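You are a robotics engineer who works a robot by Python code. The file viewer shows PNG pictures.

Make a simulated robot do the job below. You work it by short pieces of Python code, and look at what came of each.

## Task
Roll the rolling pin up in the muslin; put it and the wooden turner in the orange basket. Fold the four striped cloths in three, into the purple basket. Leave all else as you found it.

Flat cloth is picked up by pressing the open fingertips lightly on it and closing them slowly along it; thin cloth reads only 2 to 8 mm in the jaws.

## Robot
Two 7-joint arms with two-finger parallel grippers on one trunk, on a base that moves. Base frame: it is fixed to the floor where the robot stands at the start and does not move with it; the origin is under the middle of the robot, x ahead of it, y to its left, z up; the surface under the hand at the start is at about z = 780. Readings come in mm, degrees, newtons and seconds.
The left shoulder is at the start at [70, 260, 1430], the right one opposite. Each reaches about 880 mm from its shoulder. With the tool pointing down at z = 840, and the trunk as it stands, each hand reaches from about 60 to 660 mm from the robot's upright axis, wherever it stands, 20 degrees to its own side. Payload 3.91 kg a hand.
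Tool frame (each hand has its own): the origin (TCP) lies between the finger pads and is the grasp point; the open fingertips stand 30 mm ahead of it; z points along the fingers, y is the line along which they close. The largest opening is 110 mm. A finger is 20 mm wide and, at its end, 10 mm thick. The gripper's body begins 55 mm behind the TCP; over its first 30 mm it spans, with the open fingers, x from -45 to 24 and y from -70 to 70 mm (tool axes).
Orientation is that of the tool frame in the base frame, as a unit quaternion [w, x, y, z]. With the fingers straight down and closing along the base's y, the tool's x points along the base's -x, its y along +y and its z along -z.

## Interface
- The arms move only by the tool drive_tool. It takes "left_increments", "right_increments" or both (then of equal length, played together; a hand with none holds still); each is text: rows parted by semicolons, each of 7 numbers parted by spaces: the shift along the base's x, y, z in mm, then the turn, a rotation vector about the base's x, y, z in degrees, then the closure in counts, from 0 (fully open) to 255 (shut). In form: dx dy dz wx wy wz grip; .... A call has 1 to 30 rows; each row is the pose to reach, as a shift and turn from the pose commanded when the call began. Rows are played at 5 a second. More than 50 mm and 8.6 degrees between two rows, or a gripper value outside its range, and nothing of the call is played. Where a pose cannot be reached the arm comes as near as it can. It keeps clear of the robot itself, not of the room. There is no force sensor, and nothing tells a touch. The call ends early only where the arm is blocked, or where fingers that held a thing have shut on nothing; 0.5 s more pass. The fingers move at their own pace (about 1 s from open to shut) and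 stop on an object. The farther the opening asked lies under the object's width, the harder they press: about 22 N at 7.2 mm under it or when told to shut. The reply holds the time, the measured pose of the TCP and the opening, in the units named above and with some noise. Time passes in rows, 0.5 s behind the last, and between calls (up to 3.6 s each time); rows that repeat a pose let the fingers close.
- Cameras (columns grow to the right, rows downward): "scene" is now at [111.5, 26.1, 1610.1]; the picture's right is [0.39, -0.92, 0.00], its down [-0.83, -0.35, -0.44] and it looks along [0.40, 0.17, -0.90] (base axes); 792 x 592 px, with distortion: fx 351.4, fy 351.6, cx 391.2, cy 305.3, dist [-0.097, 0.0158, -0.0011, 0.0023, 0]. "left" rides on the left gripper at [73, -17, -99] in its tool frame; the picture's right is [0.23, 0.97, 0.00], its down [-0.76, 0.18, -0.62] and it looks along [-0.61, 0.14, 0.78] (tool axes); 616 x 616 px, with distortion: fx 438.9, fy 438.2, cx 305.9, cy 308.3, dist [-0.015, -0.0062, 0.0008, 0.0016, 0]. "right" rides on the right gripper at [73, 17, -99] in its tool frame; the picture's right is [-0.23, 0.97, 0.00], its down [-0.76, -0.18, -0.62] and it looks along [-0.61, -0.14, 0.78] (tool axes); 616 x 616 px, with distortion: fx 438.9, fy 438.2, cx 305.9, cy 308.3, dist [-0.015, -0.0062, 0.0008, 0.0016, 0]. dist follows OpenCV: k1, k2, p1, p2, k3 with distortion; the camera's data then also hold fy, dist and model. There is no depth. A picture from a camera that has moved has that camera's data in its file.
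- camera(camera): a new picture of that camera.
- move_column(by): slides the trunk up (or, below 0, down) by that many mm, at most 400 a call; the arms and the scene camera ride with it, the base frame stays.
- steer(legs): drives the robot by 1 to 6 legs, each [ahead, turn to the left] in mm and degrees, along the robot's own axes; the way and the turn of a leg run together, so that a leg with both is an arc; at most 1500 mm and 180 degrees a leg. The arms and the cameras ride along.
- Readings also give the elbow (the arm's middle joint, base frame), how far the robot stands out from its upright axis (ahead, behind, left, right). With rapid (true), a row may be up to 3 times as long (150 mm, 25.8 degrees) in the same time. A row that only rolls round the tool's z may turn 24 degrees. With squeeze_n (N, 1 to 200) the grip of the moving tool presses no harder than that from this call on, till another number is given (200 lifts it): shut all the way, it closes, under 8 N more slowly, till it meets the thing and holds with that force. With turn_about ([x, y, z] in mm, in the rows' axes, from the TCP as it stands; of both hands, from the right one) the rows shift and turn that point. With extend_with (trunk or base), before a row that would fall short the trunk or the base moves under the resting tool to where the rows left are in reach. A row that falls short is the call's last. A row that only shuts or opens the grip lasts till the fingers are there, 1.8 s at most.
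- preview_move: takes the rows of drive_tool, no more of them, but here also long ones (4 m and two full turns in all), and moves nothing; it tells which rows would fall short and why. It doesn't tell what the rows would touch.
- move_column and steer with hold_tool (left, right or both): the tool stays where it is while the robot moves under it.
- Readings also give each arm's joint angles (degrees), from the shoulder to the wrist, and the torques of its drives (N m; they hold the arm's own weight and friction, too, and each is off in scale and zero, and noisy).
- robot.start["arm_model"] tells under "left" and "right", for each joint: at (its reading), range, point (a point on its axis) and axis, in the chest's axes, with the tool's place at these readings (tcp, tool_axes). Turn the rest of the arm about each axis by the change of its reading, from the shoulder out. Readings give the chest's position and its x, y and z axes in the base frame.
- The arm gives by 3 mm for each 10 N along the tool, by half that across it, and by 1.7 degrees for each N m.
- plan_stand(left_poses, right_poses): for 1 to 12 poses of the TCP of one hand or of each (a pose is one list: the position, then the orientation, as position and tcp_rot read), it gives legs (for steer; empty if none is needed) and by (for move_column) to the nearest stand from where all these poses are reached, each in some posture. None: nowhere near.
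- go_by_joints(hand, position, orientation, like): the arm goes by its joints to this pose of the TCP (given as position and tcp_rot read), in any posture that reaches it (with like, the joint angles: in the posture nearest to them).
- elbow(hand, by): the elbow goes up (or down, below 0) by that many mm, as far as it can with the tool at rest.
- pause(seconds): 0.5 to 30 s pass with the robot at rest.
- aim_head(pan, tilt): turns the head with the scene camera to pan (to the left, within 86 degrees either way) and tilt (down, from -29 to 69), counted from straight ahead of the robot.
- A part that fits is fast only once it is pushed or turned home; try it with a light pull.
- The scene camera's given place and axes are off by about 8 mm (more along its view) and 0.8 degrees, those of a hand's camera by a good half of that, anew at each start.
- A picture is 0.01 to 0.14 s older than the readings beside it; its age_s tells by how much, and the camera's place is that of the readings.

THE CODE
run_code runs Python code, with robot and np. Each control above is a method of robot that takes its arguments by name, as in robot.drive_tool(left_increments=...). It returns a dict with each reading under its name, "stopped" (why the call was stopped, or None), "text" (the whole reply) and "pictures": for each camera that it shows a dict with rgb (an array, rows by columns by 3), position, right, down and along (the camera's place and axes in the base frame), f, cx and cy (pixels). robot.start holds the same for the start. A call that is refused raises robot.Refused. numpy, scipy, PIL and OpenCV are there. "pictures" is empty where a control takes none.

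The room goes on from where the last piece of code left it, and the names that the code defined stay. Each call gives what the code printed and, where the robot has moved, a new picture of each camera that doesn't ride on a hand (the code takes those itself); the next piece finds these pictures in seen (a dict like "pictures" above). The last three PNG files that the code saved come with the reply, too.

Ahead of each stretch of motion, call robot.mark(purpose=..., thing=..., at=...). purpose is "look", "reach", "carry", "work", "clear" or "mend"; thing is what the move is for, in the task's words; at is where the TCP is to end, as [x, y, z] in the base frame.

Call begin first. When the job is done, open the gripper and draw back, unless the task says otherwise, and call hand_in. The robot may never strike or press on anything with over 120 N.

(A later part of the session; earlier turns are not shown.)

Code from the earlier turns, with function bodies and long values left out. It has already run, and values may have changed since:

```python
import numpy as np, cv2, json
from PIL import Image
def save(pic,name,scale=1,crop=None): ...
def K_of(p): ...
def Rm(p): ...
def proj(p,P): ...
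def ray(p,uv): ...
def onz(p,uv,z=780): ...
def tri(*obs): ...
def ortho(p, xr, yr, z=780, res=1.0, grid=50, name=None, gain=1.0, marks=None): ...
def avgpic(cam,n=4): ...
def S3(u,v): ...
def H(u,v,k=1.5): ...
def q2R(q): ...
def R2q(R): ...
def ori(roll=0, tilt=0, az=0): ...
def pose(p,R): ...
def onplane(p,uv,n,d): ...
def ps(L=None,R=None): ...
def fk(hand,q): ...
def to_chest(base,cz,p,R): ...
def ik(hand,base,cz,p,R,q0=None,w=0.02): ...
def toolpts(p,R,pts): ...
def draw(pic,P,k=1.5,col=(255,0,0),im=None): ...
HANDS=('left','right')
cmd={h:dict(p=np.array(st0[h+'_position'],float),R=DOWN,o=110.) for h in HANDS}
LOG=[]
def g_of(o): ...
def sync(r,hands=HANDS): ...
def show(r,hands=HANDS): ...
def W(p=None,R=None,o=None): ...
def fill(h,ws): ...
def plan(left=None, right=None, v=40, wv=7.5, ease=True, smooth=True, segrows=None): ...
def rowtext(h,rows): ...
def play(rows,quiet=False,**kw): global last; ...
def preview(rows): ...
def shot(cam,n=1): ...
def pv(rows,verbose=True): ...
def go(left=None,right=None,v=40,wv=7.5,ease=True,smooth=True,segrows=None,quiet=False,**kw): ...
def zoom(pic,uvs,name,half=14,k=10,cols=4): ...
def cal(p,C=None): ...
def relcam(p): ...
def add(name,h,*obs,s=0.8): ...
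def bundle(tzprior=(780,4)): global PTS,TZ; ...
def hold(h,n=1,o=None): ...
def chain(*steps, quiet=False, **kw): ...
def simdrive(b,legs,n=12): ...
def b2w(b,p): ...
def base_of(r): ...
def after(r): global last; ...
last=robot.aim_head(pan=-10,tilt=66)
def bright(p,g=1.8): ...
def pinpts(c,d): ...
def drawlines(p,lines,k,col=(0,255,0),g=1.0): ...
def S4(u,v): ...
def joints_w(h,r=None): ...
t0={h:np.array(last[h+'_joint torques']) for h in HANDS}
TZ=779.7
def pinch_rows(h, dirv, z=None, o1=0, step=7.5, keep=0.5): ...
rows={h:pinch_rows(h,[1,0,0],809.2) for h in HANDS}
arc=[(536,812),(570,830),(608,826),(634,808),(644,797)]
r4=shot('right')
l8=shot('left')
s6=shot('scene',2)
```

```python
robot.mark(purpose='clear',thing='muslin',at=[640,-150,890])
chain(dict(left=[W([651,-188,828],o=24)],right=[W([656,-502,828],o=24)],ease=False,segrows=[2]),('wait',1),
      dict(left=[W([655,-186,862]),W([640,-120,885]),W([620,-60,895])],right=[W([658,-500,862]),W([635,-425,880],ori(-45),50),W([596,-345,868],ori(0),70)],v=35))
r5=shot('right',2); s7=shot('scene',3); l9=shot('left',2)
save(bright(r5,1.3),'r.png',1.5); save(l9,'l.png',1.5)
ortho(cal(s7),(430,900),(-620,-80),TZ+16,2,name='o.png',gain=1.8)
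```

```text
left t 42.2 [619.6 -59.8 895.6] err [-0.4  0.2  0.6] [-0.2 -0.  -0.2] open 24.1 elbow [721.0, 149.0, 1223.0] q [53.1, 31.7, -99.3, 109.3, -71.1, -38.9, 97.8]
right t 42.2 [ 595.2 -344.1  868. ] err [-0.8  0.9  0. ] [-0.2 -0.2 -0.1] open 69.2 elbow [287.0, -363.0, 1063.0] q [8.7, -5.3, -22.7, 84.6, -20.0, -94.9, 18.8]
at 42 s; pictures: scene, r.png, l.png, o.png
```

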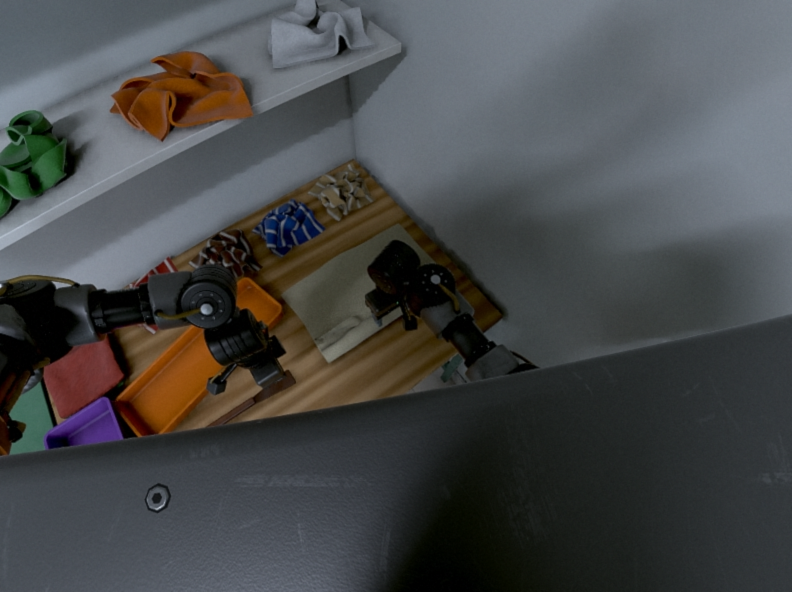

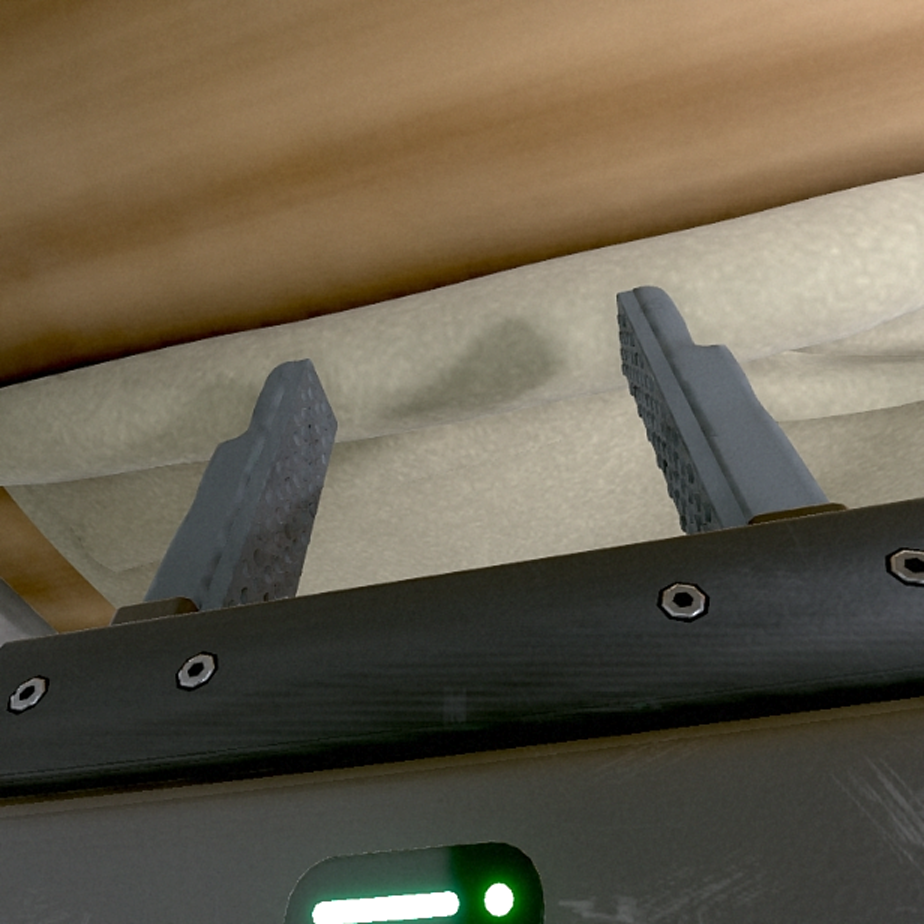

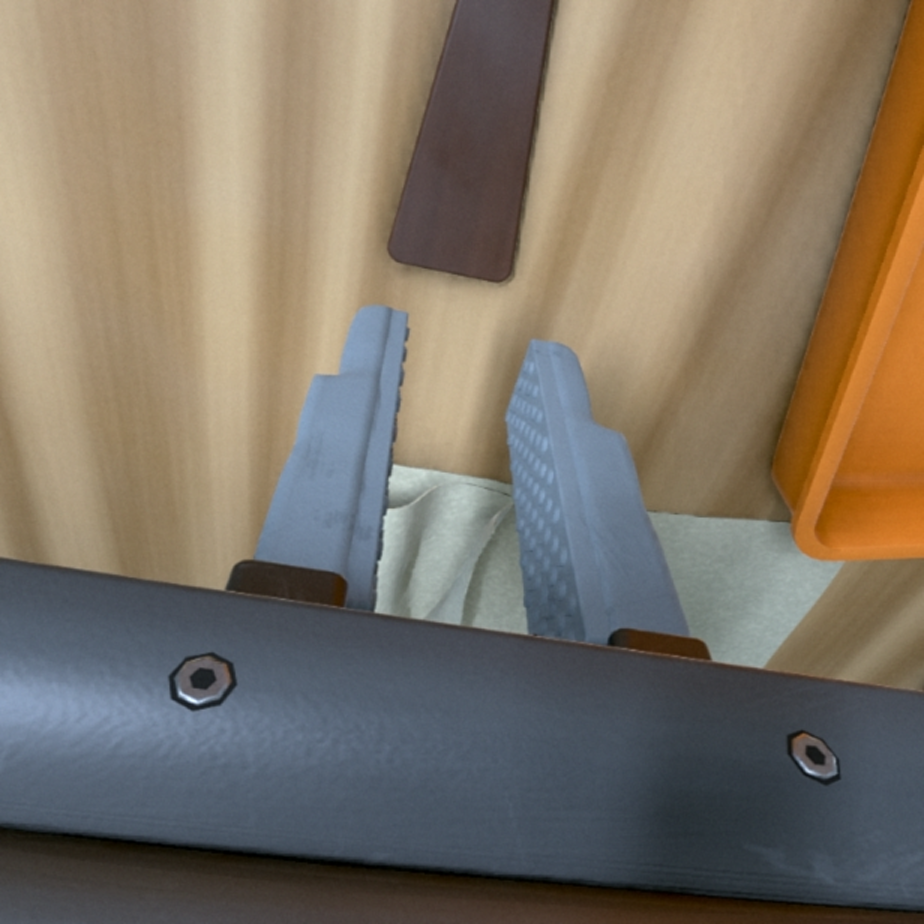

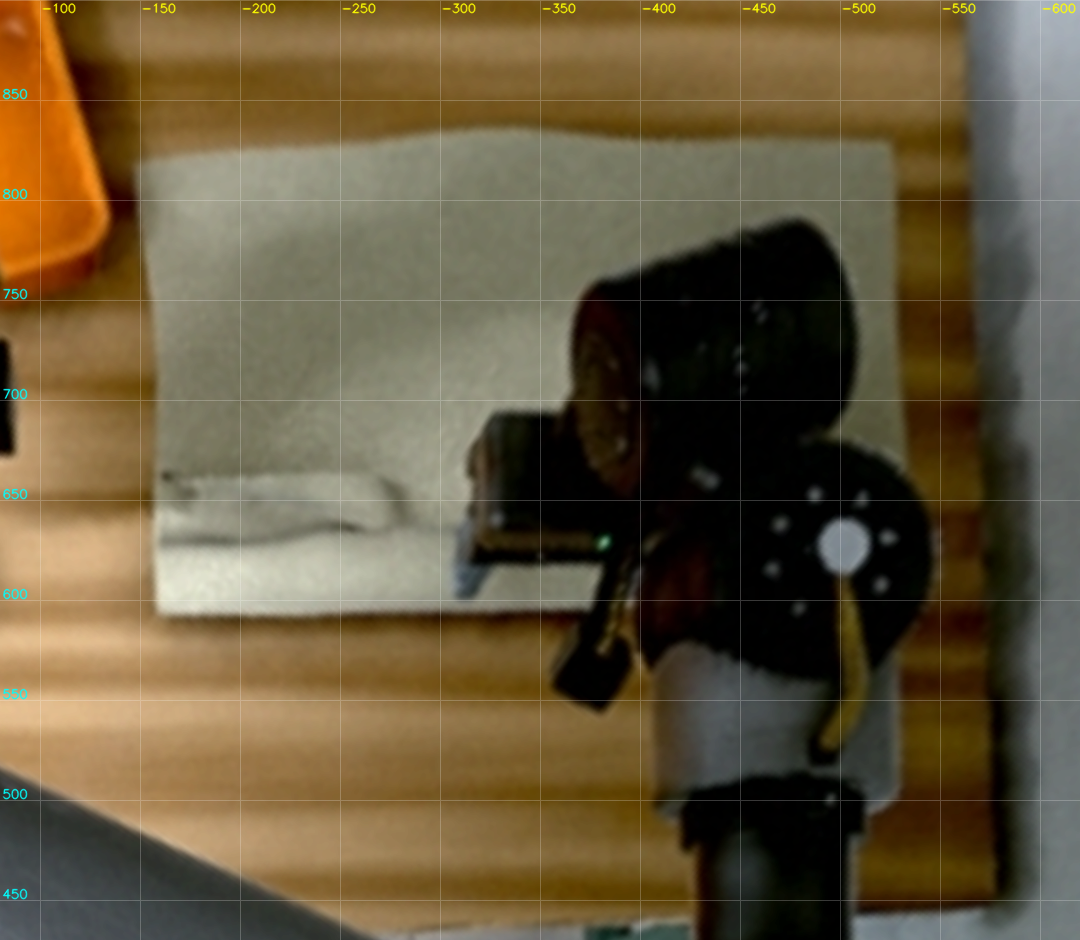

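```python
s=bundle((779.7,0.3))
def rollfit(p,rear,front,zc=None):
    # silhouette pixels at about the same y; returns circle (x,z,R) resting on the table
    c=cal(p); o=c['position']; out=[]
    a=[np.arctan2(d[0],-d[2]) for d in ray(c,[rear,front])]
    mid=(a[0]+a[1])/2; half=abs(a[1]-a[0])/2
    # centre at distance D along mid: R=D sin(half); z=o_z-D cos(mid)=TZ+R
    D=(o[2]-TZ)/(np.cos(mid)+np.sin(half)); R=D*np.sin(half)
    return round(o[0]+D*np.sin(mid),1),round(o[2]-D*np.cos(mid),1),round(R,1),onz(c,[rear,front],TZ+R)[:,1].round(0)
for a,b in (((430,294),(450,423)),((170,349),(200,465)),((720,226),(770,356))):
    print(rollfit(r5,H(*a),H(*b)))
ortho(cal(r5),(540,760),(-520,-180),TZ+17.6,4,name='o.png',gain=1.4,grid=20)
```

```text
left [-0.27 -1.83  9.63  0.2   0.15 -0.15]
right [-1.5   0.58 -4.59  0.28 -0.17 -0.  ]
scene [ 0.71  0.95  6.52  0.01  0.16 -0.2 ]
TZ 779.5 +- 0.3 rms 0.78
(np.float64(614.7), np.float64(798.7), np.float64(19.2), array([-354., -359.]))
(np.float64(613.5), np.float64(798.2), np.float64(18.7), array([-434., -446.]))
(np.float64(613.1), np.float64(798.3), np.float64(18.8), array([-276., -261.]))
at 42 s; pictures: o.png
```

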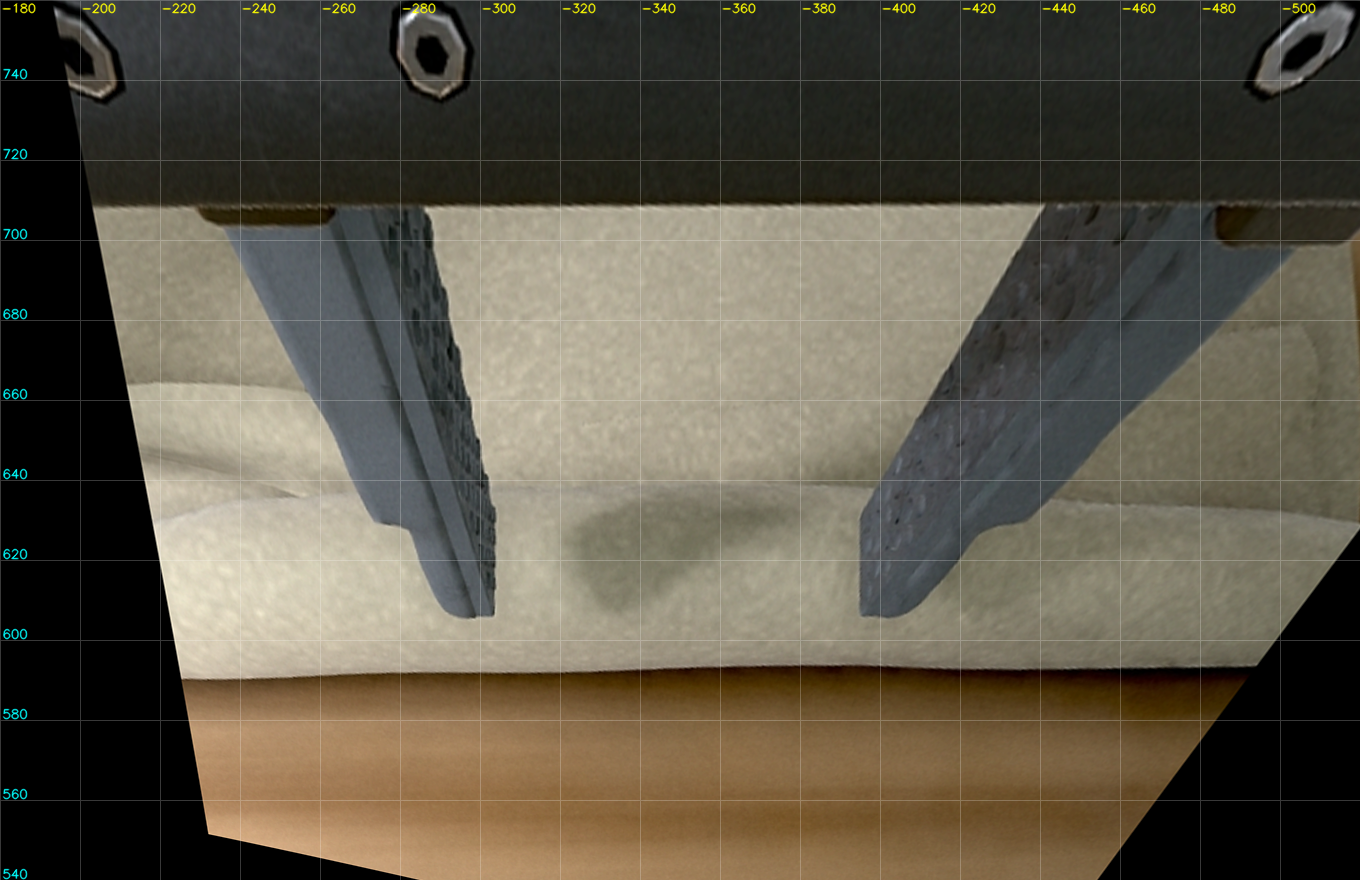

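```python
def stroke(x0,R,top,y,p0=-25,p1=30,press=1.5,o=70):
    zc=top-R; pts=[]; xc=x0
    for ph in np.radians([p0,p0/2]):
        xc=x0+R*(ph-np.radians(p0)); pts.append((xc+(R-press)*np.sin(ph)-10,zc+(R-press)*np.cos(ph)+30,xc))
    x1=x0-R*np.radians(p0)
    for s_ in (0,5,10,15,20): pts.append((x1+2*s_-10,top-press+30,x1+s_))
    for ph in np.radians([p1/2,p1]):
        xc=x1+20+R*ph; pts.append((xc+(R-press)*np.sin(ph)+10,zc+(R-press)*np.cos(ph)+30,xc))
    return [dict(p=np.array([x,y,z]),R=ori(0),o=o) for x,z,_ in pts],pts[-1][2]
rows,xe=stroke(614,18,815.5,-345); print([r['p'].round(1).tolist() for r in rows],xe)
robot.mark(purpose='work',thing='rolling pin in the muslin',at=[655,-345,842])
chain(dict(right=[W(rows[0]['p']+[0,0,3])],v=20),('rows',{'right':rows[:5]}))
r6=shot('right',2)
ortho(cal(r6),(560,760),(-500,-200),TZ+17.6,3,name='o.png',gain=1.4,grid=20)
```

```text
[[597.0, -345.0, 842.5], [604.4, -345.0, 843.6], [611.9, -345.0, 844.0], [621.9, -345.0, 844.0], [631.9, -345.0, 844.0], [641.9, -345.0, 844.0], [651.9, -345.0, 844.0], [660.8, -345.0, 843.4], [669.5, -345.0, 841.8]] 651.2787595947439
right t 44.3 [ 631.9 -344.   845.1] err [0.  1.  1.1] [-0.2 -0.1 -0.2] open 69.2 elbow [327.0, -373.0, 1076.0] q [15.2, -6.3, -24.9, 71.9, -18.1, -88.1, 19.4]
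at 44 s; pictures: scene, o.png
```

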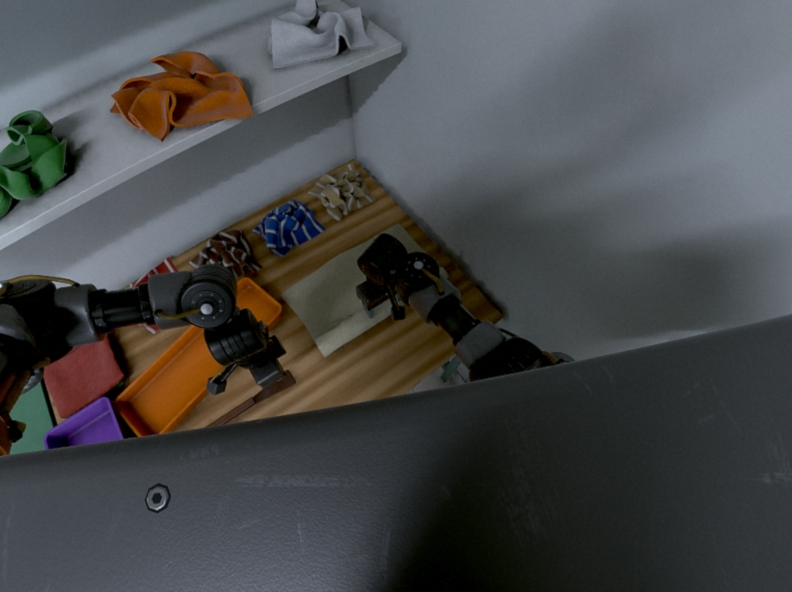

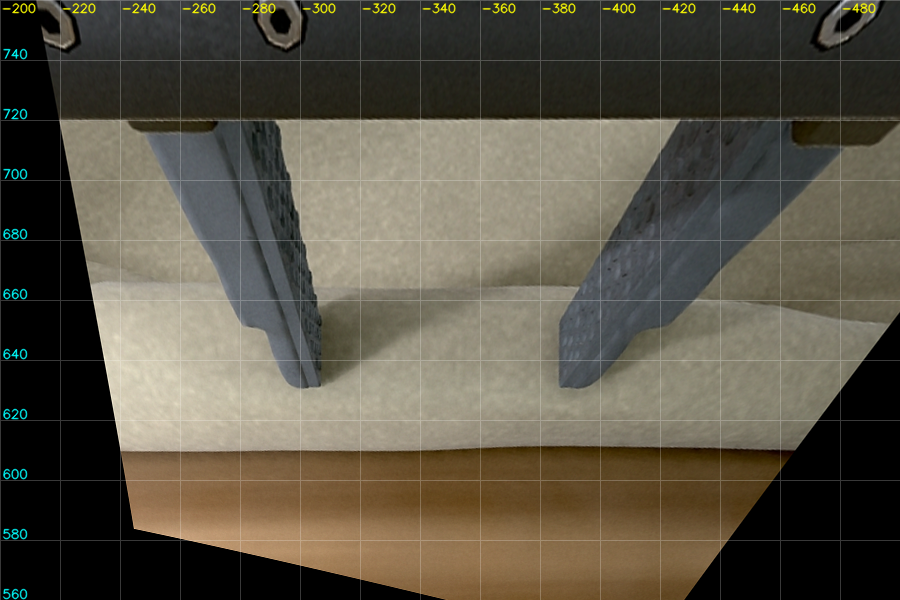

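```python
rows2,xe2=stroke(xe,18.5,816.5,-345)
robot.mark(purpose='work',thing='rolling pin in the muslin',at=[708,-345,843])
chain(('rows',{'right':rows[5:]}),dict(right=[W(rows[-1]['p']+[-6,0,12]),W(rows2[0]['p']+[2,0,10])],v=20))
r6=shot('right',2); s7=shot('scene',2)
ortho(cal(r6),(580,780),(-520,-180),TZ+18.5,3.5,name='o.png',gain=1.4,grid=20)
ortho(cal(s7),(550,900),(-600,-100),TZ+16,2,name='o2.png',gain=1.8)
```

```text
right t 46.4 [ 635.8 -344.3  854.5] err [-0.3  0.7  1.1] [-0.1 -0.3 -0.2] open 69.2 elbow [330.0, -371.0, 1077.0] q [15.5, -6.8, -24.2, 72.9, -18.2, -89.5, 19.0]
at 46 s; pictures: scene, o.png, o2.png
```

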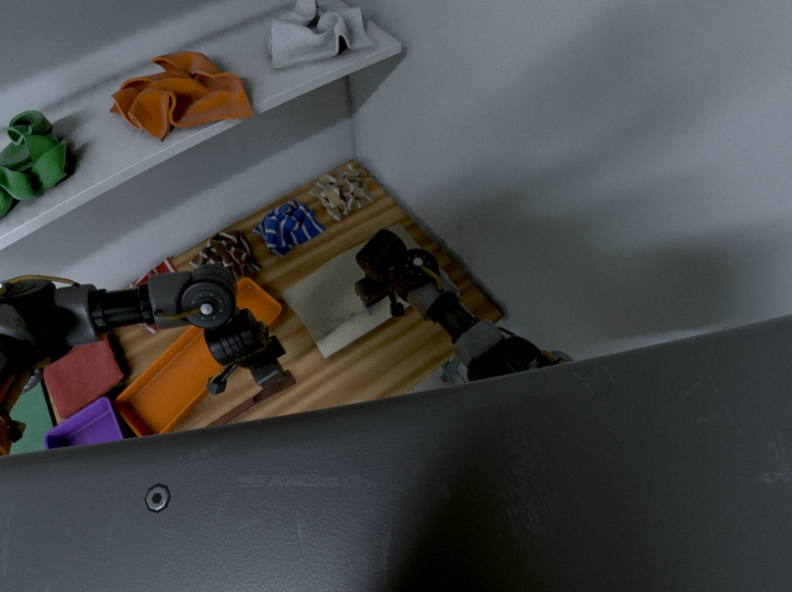

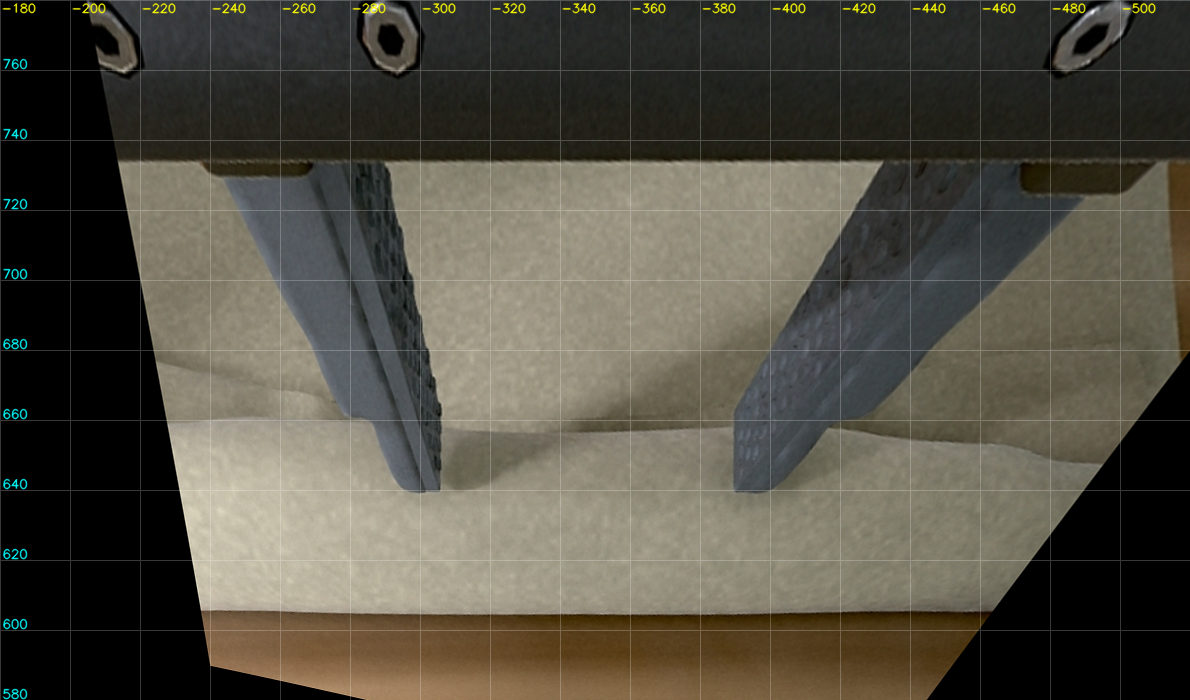

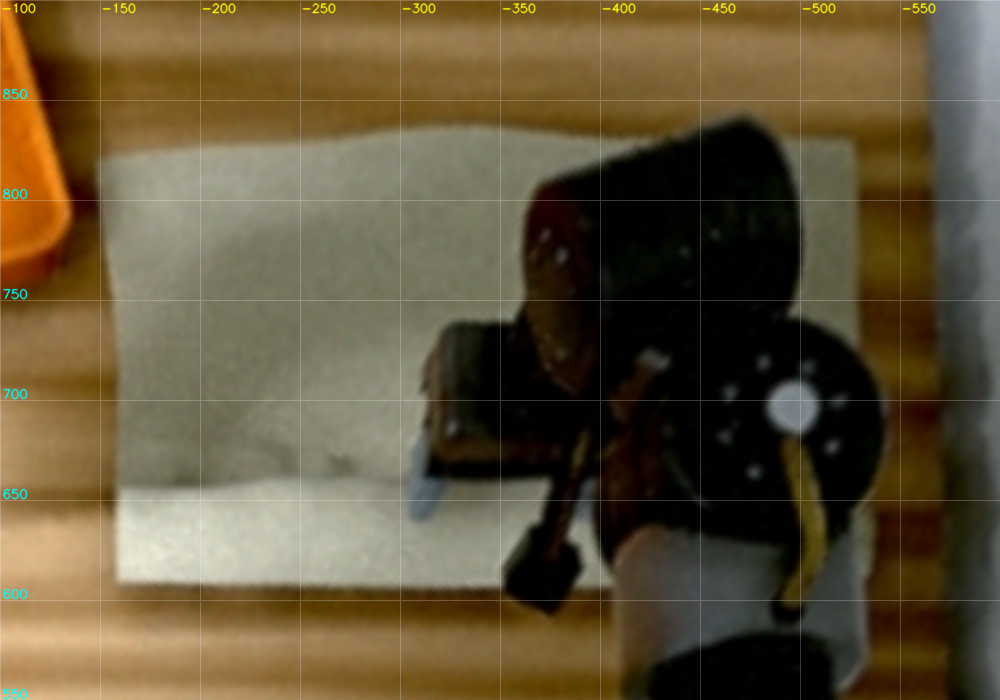

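```python
b,cz=base_of(last)
for q0 in ([10,0,-30,85,-40,-70,10],[15,10,-45,85,0,-70,-30]):
  for p,R in (([565,-250,850],ori(-90,28)),([585,-255,814],ori(-90,28)),([820,-265,814],ori(-90,28)),([565,-250,850],ori(-45,28)),([565,-250,850],ori(0,28)),([820,-265,814],ori(0,28))):
    print(p,R.apply([1,0,0]).round(1),*ik('left',b,cz,p,R,q0))
print(LOG[-1])
```

```text
[565, -250, 850] [-0.  1. -0.] [ 26.   5. -83.  85. -26. -91.  41.] 0.0 [ 561.   34. 1091.] [ 476. -250. 1018.]
[585, -255, 814] [-0.  1. -0.] [ 28.   4. -88.  76. -16. -83.  35.] 0.0 [ 567.   23. 1096.] [ 496. -255.  982.]
[820, -265, 814] [-0.  1. -0.] [ 37.  -0. -64.  42.  -9. -57.   2.] 0.0 [ 613.  -24. 1138.] [ 731. -265.  982.]
[565, -250, 850] [-0.6  0.7 -0.3] [ 26.   6. -87.  86.  -7. -91.  71.] 0.0 [ 561.   40. 1089.] [ 476. -250. 1018.]
[565, -250, 850] [-0.9  0.  -0.5] [ 26.   5. -92.  86.  15. -91.  99.] 0.0 [ 559.   39. 1088.] [ 476. -250. 1018.]
[820, -265, 814] [-0.9  0.  -0.5] [ 30.  -7. -42.  40.  19. -54.  50.] 0.0 [ 563.  -46. 1118.] [ 731. -265.  982.]
[565, -250, 850] [-0.  1. -0.] [ 26.   5. -93.  86.  18. -91.   7.] 0.0 [ 558.   39. 1088.] [ 476. -250. 1018.]
[585, -255, 814] [-0.  1. -0.] [ 22.   3. -89.  75.  27. -82.  -5.] 0.0 [ 534.   31. 1080.] [ 496. -255.  982.]
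[820, -265, 814] [-0.  1. -0.] [ 32.  -4. -51.  42.   8. -57. -24.] 0.0 [ 582.  -31. 1121.] [ 731. -265.  982.]
[565, -250, 850] [-0.6  0.7 -0.3] [ 25.   3. -98.  83.  45. -91.  30.] 0.0 [ 546.   27. 1086.] [ 476. -250. 1018.]
[565, -250, 850] [-0.9  0.  -0.5] [ 18.  -4. -92.  73.  82. -83.  33.] 0.1 [ 488.   -0. 1074.] [ 476. -250. 1018.]
[820, -265, 814] [-0.9  0.  -0.5] [ 29. -14. -27.  36.  31. -46.  29.] 0.0 [ 543.  -75. 1124.] [ 731. -265.  982.]
t: 46.4
left_position: [619.7, -59.6, 895.6]
left_tcp_rot: [0.001, 0.708, 0.706, -0.001]
left_opening: 24.1
left_joint angles: [53.1, 31.7, -99.3, 109.2, -71.2, -38.9, 97.8]
left_joint torques: [21.57, 2.34, 4.31, 3.62, -0.05, 0.08, 0.08]
left_elbow: [721.0, 149.0, 1223.0]
right_position: [635.8, -344.3, 854.5]
right_tcp_rot: [0.003, 0.002, 1.0, -0.001]
right_opening: 69.2
right_joint angles: [15.5, -6.8, -24.2, 72.9, -18.2, -89.5, 19.0]
right_joint torques: [11.49, -4.48, 0.38, 7.46, 0.16, 0.0, 0.2]
right_elbow: [330.0, -371.0, 1077.0]
right joints allow a turn about the tool's z of: [60.0, -320.0]
trunk travel left (down, up): [-940.0, 0.0]
robot x, y, heading: [235.4, -103.6, -24.5]
stands out: [520.0, 280.0, 500.0, 320.0]
chest position: [234.6, -104.6, 1429.9]
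chest axes: [[0.9098, -0.4152, 0.0001], [0.4152, 0.9098, 0.0], [-0.0001, 0.0001, 1.0]]
head pan, tilt: [-10.1, 65.9]
at 46 s; pictures: none, as the robot has not moved
```

```python
def rearx(p,ys,R=18.5,x0=None,span=(-45,45),verbose=True):
    # rear silhouette (wood -> muslin) in a hand picture, at several y; gives the axis' x
    c=cal(p); out=[]
    for y in ys:
        xs=np.arange(x0+span[0],x0+span[1],0.25); uv=proj(c,np.c_[xs,np.full(len(xs),y),np.full(len(xs),TZ+R)]).astype(np.float32)
        col=cv2.remap(np.ascontiguousarray(p['rgb']),uv[None,:,0],uv[None,:,1],cv2.INTER_LINEAR)[0].astype(float)
        f=(col[:,2]+3)/(col[:,0]+3); m=(f>0.72)&(f<1.0)&(col[:,0]>40)
        i=next((i for i in range(len(xs)-12) if m[i:i+12].all()),None)
        if i is None: out.append(np.nan); continue
        a=np.arctan2(xs[i]-c['position'][0],c['position'][2]-TZ-R); out.append(round(xs[i]+R/np.cos(a),1))
    return out
r7=shot('right',2); print(rearx(r7,[-260,-345,-430],x0=615))
robot.mark(purpose='reach',thing='rolling pin in the muslin',at=[574,-255,815])
go(left=[W([580,-160,875],ori(-90,14),10),W([562,-245,840],ori(-90,27),0),W([574,-255,815],ori(-90,28),0)],right=[W([622,-372,855],o=52),W([610,-385,853],o=44),W()],v=35)
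r7=shot('right',2); l10=shot('left',2); print(rearx(r7,[-310,-385,-450],x0=615))
Image.fromarray(np.hstack([l10['rgb'],bright(r7,1.4)])).save('l.png')
```

```text
[np.float64(624.7), np.float64(624.0), np.float64(625.0)]
left t 48.5 [ 573.7 -254.9  815.3] err [-0.3  0.1  0.3] [ 0.  0. -0.] open 0.0 elbow [600.0, -112.0, 1184.0] q [49.9, -13.8, -122.8, 66.2, -68.3, -53.4, 116.3]
right t 48.5 [ 610.4 -384.   853.1] err [0.4 1.  0.1] [-0.1 -0.1 -0.3] open 45.5 elbow [303.0, -380.0, 1067.0] q [11.9, -4.3, -18.1, 78.7, -20.9, -91.3, 15.3]
[np.float64(623.4), np.float64(623.2), np.float64(623.4)]
at 48 s; pictures: scene, l.png
```

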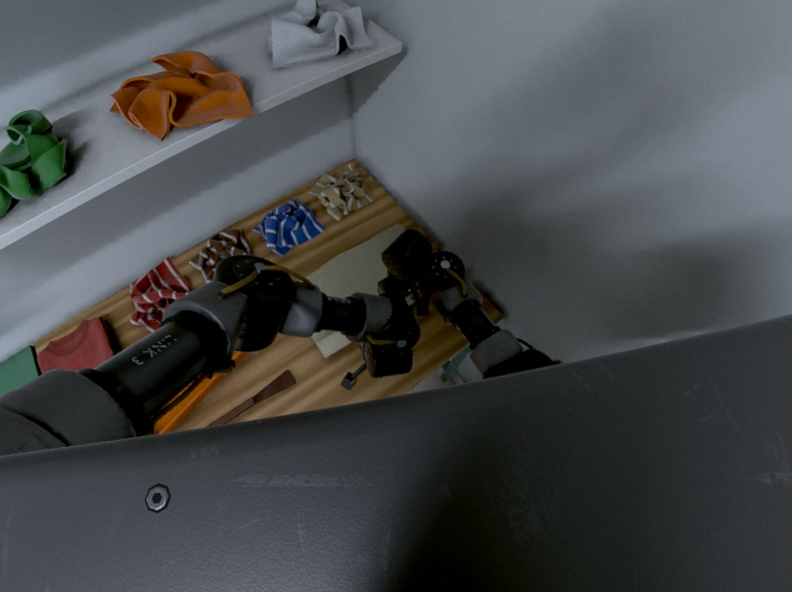

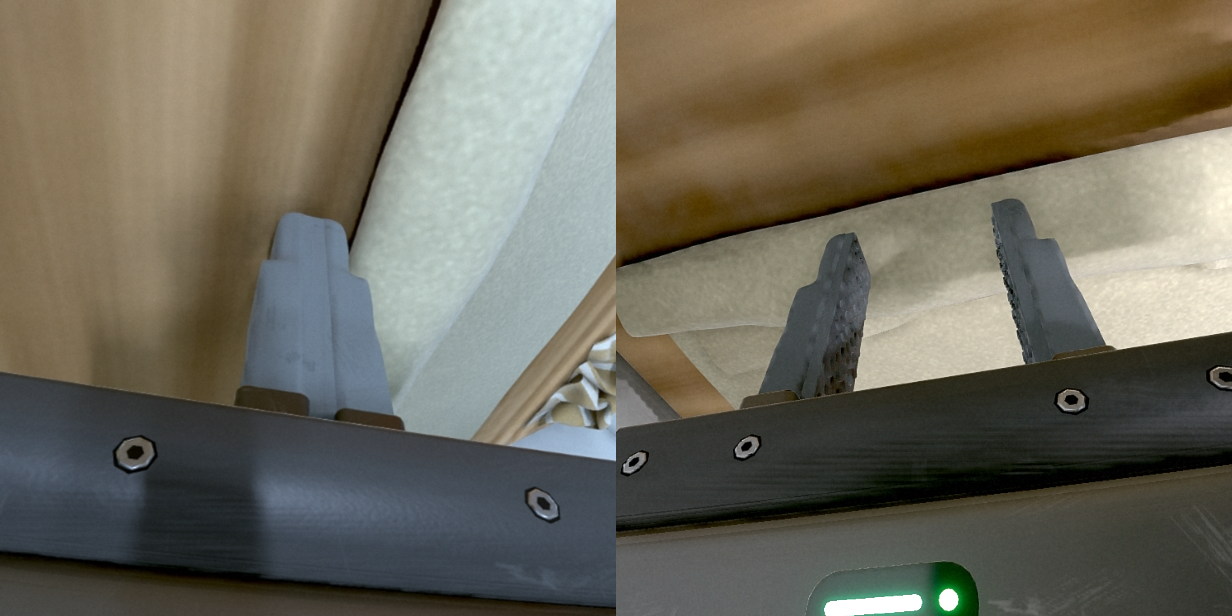

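```python
def stroke2(x0,R,top,y,p0=-25,p1=30,press=1.5,o=44,gap=44,yl=-255):
    zc=top-R; pts=[]
    for ph in np.radians([p0,p0/2]):
        xc=x0+R*(ph-np.radians(p0)); pts.append((xc+(R-press)*np.sin(ph)-10,zc+(R-press)*np.cos(ph)+30,xc))
    x1=x0-R*np.radians(p0)
    for s_ in (0,6.7,13.3,20): pts.append((x1+2*s_-10,top-press+30,x1+s_))
    for ph in np.radians([p1/2,p1]):
        xc=x1+20+R*ph; pts.append((xc+(R-press)*np.sin(ph)+10,zc+(R-press)*np.cos(ph)+30,xc))
    return {'right':[dict(p=np.array([x,y,z]),R=ori(0),o=o) for x,z,_ in pts],'left':[dict(p=np.array([xc-gap,yl,815.]),R=ori(-90,28),o=0) for _,_,xc in pts]},pts[-1][2]
rows,xe=stroke2(623.3,18,815.5,-385); print(xe)
e=rows['right'][-1]['p']
robot.mark(purpose='work',thing='rolling pin in the muslin',at=[float(e[0]),-385,843])
chain(('rows',rows),dict(right=[W(e+[-4,0,13]),W([xe-17,-385,856])],v=20))
r7=shot('right',2); l10=shot('left',2); print(rearx(r7,[-310,-385,-450],x0=xe-10))
Image.fromarray(np.hstack([l10['rgb'],bright(r7,1.4)])).save('l.png')
ortho(cal(r7),(600,780),(-540,-240),TZ+18.5,3.5,name='o.png',gain=1.4,grid=20)
```

```text
660.5787595947438
left t 51.2 [ 616.  -254.8  815.3] err [-0.6  0.2  0.3] [-0.1  0.  -0.1] open 0.0 elbow [623.0, -94.0, 1189.0] q [51.6, -9.6, -120.1, 65.2, -62.4, -52.6, 106.8]
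right t 51.2 [ 642.6 -385.1  856.6] err [-1.  -0.1  0.6] [ 0.  -0.2 -0.3] open 42.4 elbow [336.0, -384.0, 1080.0] q [17.1, -5.8, -18.7, 71.5, -19.8, -89.3, 15.1]
[np.float64(654.1), np.float64(653.3), np.float64(653.9)]
at 51 s; pictures: scene, l.png, o.png
```

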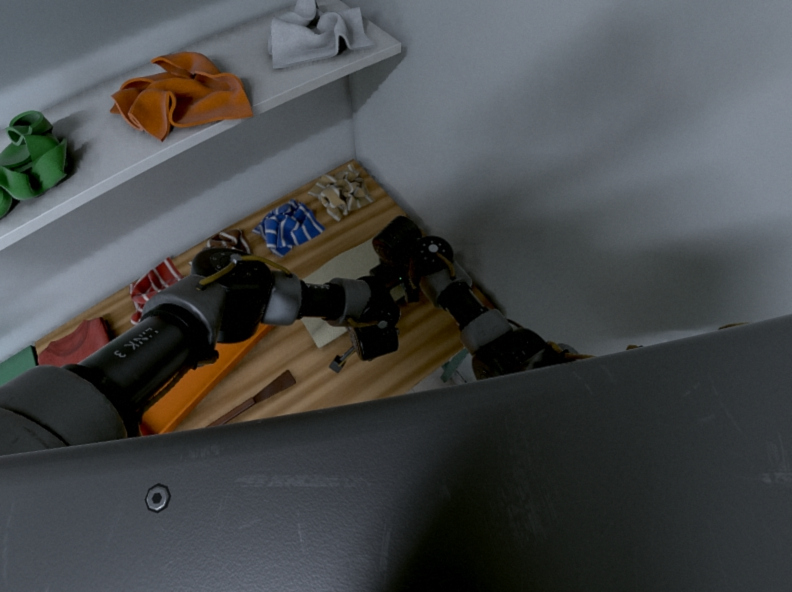

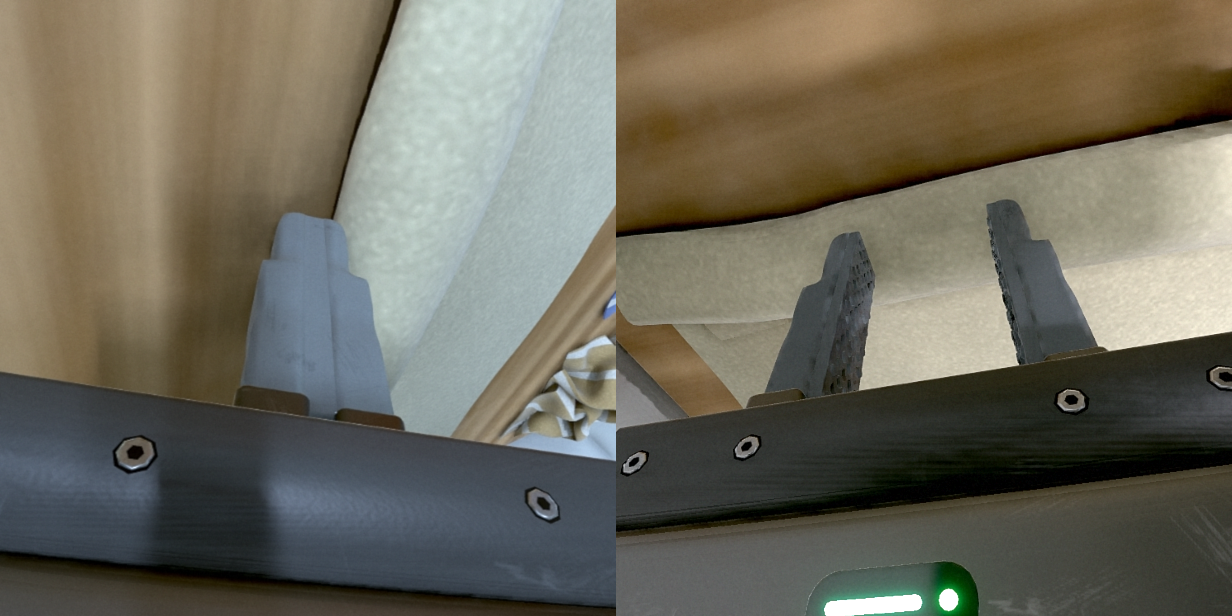

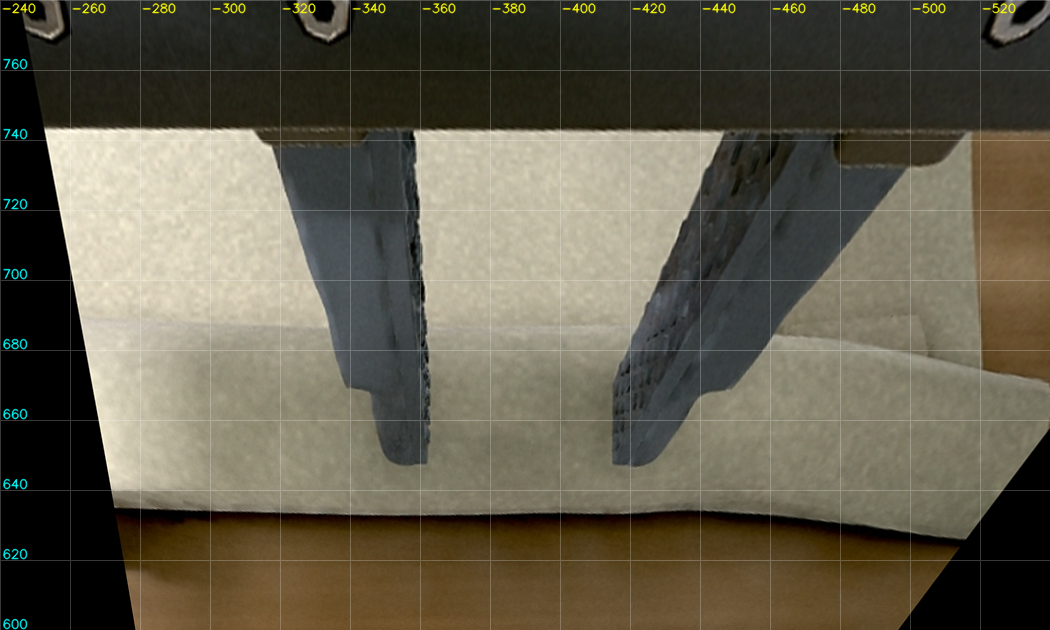

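```python
def dostroke(x0,top,R=18.5,gap=40,back=True):
    rows,xe=stroke2(x0,R,top,-385,gap=gap); e=rows['right'][-1]['p']
    robot.mark(purpose='work',thing='rolling pin in the muslin',at=[float(e[0]),-385,float(e[2])])
    steps=[('rows',rows)]
    if back: steps.append(dict(right=[W(e+[-4,0,13]),W([xe-19,-385,top+40])],v=20))
    chain(*steps,quiet=True); return xe
xe=dostroke(654.5,816.3); show(last)
r7=shot('right',2); xs=rearx(r7,[-310,-385,-450],x0=xe-10); print(xe,xs)
o1=ortho(cal(r7),(640,800),(-540,-240),TZ+18.5,3,gain=1.4,grid=20)
assert abs(np.mean(xs)-xe)<8 and np.ptp(xs)<5
xe=dostroke(np.mean(xs)+0.5,817,back=False); show(last)
r7=shot('right',2); l10=shot('left',2); xs=rearx(r7,[-310,-385,-450],x0=xe-10); print(xe,xs)
o2=ortho(cal(r7),(670,830),(-540,-240),TZ+18.5,3,gain=1.4,grid=20)
Image.fromarray(np.vstack([o1,o2])).save('o.png')
Image.fromarray(np.hstack([l10['rgb'],bright(r7,1.4)])).save('l.png')
```

```text
left t 54.0 [ 651.4 -254.5  815.3] err [-0.9  0.5  0.3] [-0.1  0.  -0.1] open 0.0 elbow [639.0, -88.0, 1199.0] q [53.8, -7.7, -120.8, 63.4, -57.9, -49.3, 101.5]
right t 54.0 [ 672.5 -384.2  856.6] err [-0.8  0.8  0.3] [ 0.  -0.1 -0.3] open 42.4 elbow [369.0, -391.0, 1097.0] q [22.7, -6.9, -19.5, 62.9, -22.1, -86.1, 18.4]
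692.2587251390423 [np.float64(682.2), np.float64(678.8), np.float64(674.7)]
Traceback (most recent call last):
  File "code36", line 11, in <module>
    assert abs(np.mean(xs)-xe)<8 and np.ptp(xs)<5
           ^^^^^^^^^^^^^^^^^^^^^^^^^^^^^^^^^^^^^^
AssertionError
at 54 s; pictures: scene
```

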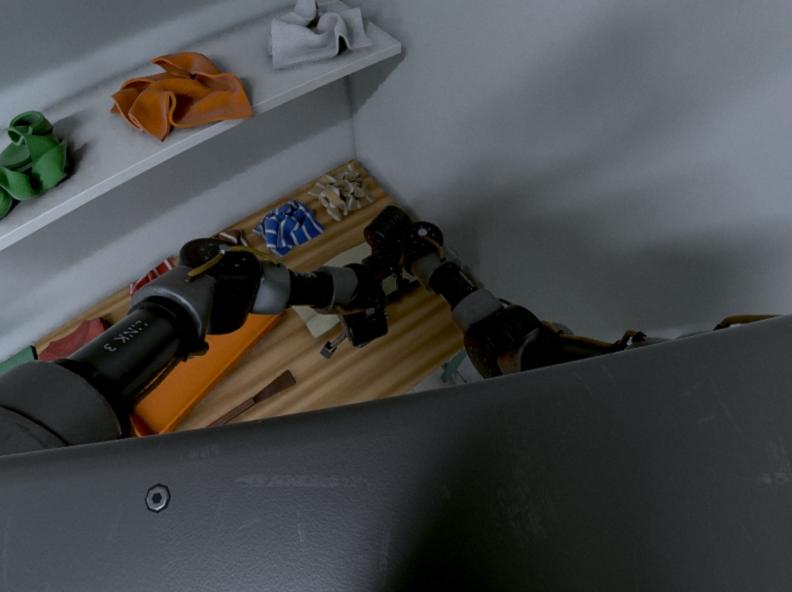

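```python
r7=shot('right',2); l10=shot('left',2); print(rearx(r7,[-280,-310,-345,-385,-420,-450,-480],x0=xe-15))
ortho(cal(r7),(620,800),(-560,-220),TZ+18.5,3.5,name='o.png',gain=1.4,grid=20)
Image.fromarray(np.hstack([l10['rgb'],bright(r7,1.4)])).save('l.png')
```

```text
[np.float64(687.4), np.float64(682.2), np.float64(680.4), np.float64(678.8), np.float64(676.2), np.float64(674.7), np.float64(672.1)]
at 54 s; pictures: o.png, l.png
```

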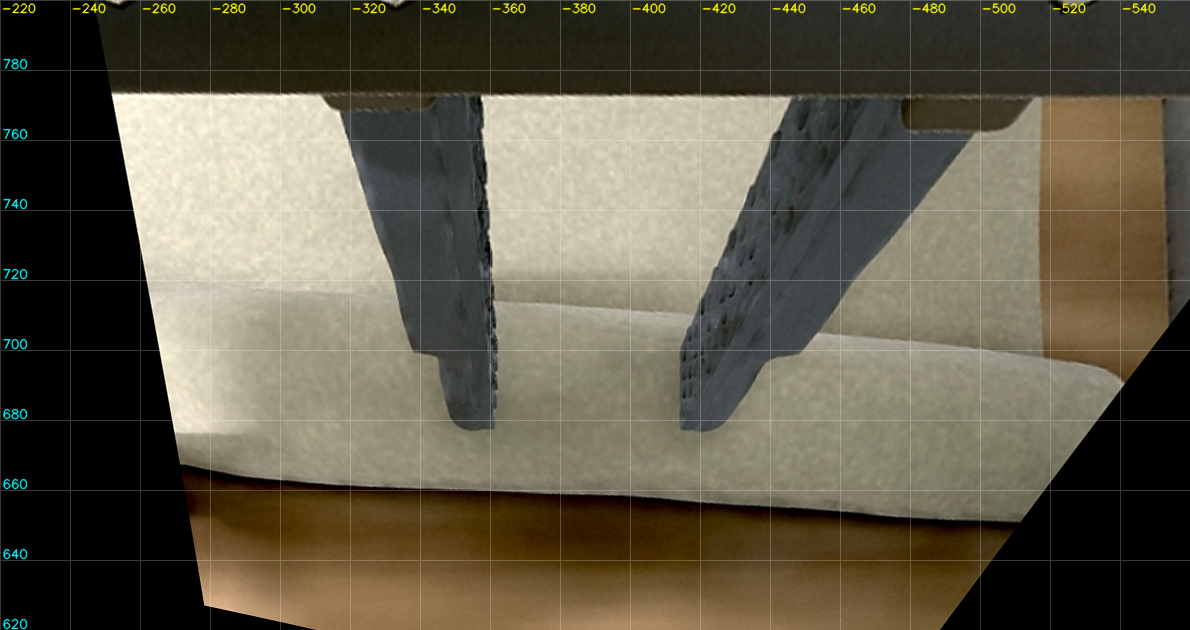

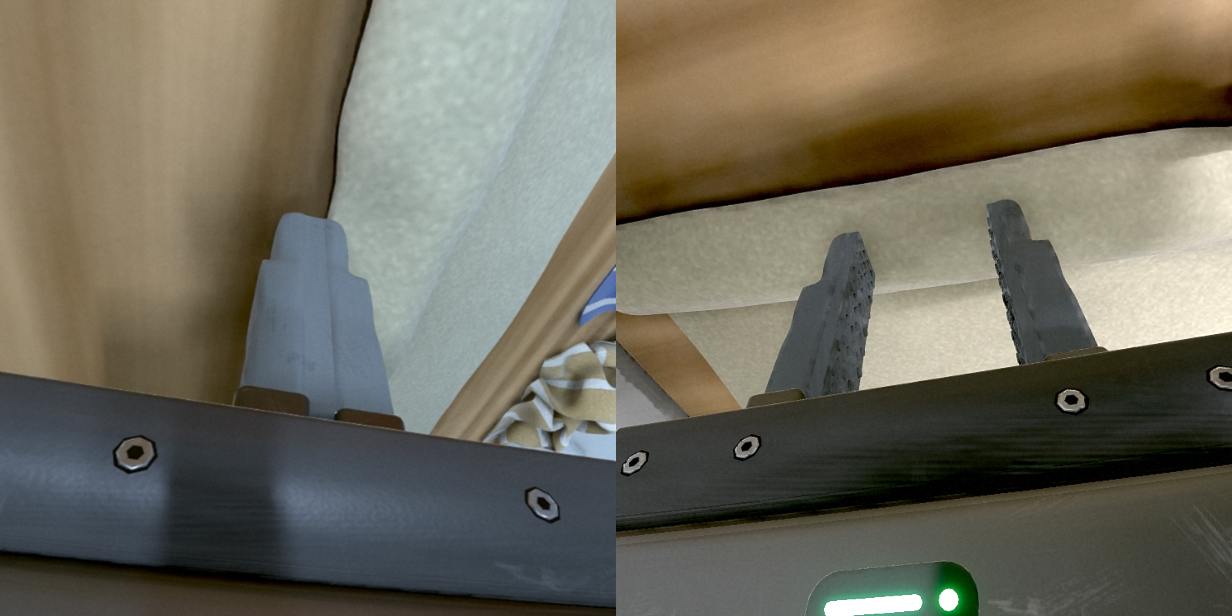

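```python
robot.mark(purpose='work',thing='rolling pin in the muslin',at=[690,-435,813.5])
chain(dict(right=[W([650,-405,862],ori(0,10),25),W([618,-432,842],ori(0,26),5),W([624,-435,813.5],ori(0,28),0)],v=30),
      dict(right=[W([652,-435,813.5])],v=14,ease=False),
      dict(right=[W([692,-435,813.5])],left=[W([689,-255,815])],v=10,ease=False))
r7=shot('right',2); l10=shot('left',2); s8=shot('scene',2)
Image.fromarray(np.hstack([l10['rgb'],bright(r7,1.4)])).save('l.png')
a=ortho(cal(l10),(640,860),(-380,-140),TZ+20,3,grid=20); b_=ortho(cal(r7),(640,860),(-580,-300),TZ+20,3,gain=1.4,grid=20)
Image.fromarray(np.hstack([a,b_])).save('o.png')
```

```text
left t 56.9 [ 688.7 -254.3  816. ] err [-0.3  0.7  1. ] [-0.1  0.  -0.1] open 0.0 elbow [651.0, -85.0, 1210.0] q [56.3, -6.6, -122.7, 60.6, -53.6, -44.5, 97.4]
right t 56.9 [ 691.7 -434.4  814.3] err [-0.3  0.6  0.8] [-0.2 -0.1 -0.2] open 0.0 elbow [306.0, -432.0, 1074.0] q [16.0, 3.1, -25.2, 65.4, -13.2, -49.4, 13.9]
at 57 s; pictures: scene, l.png, o.png
```

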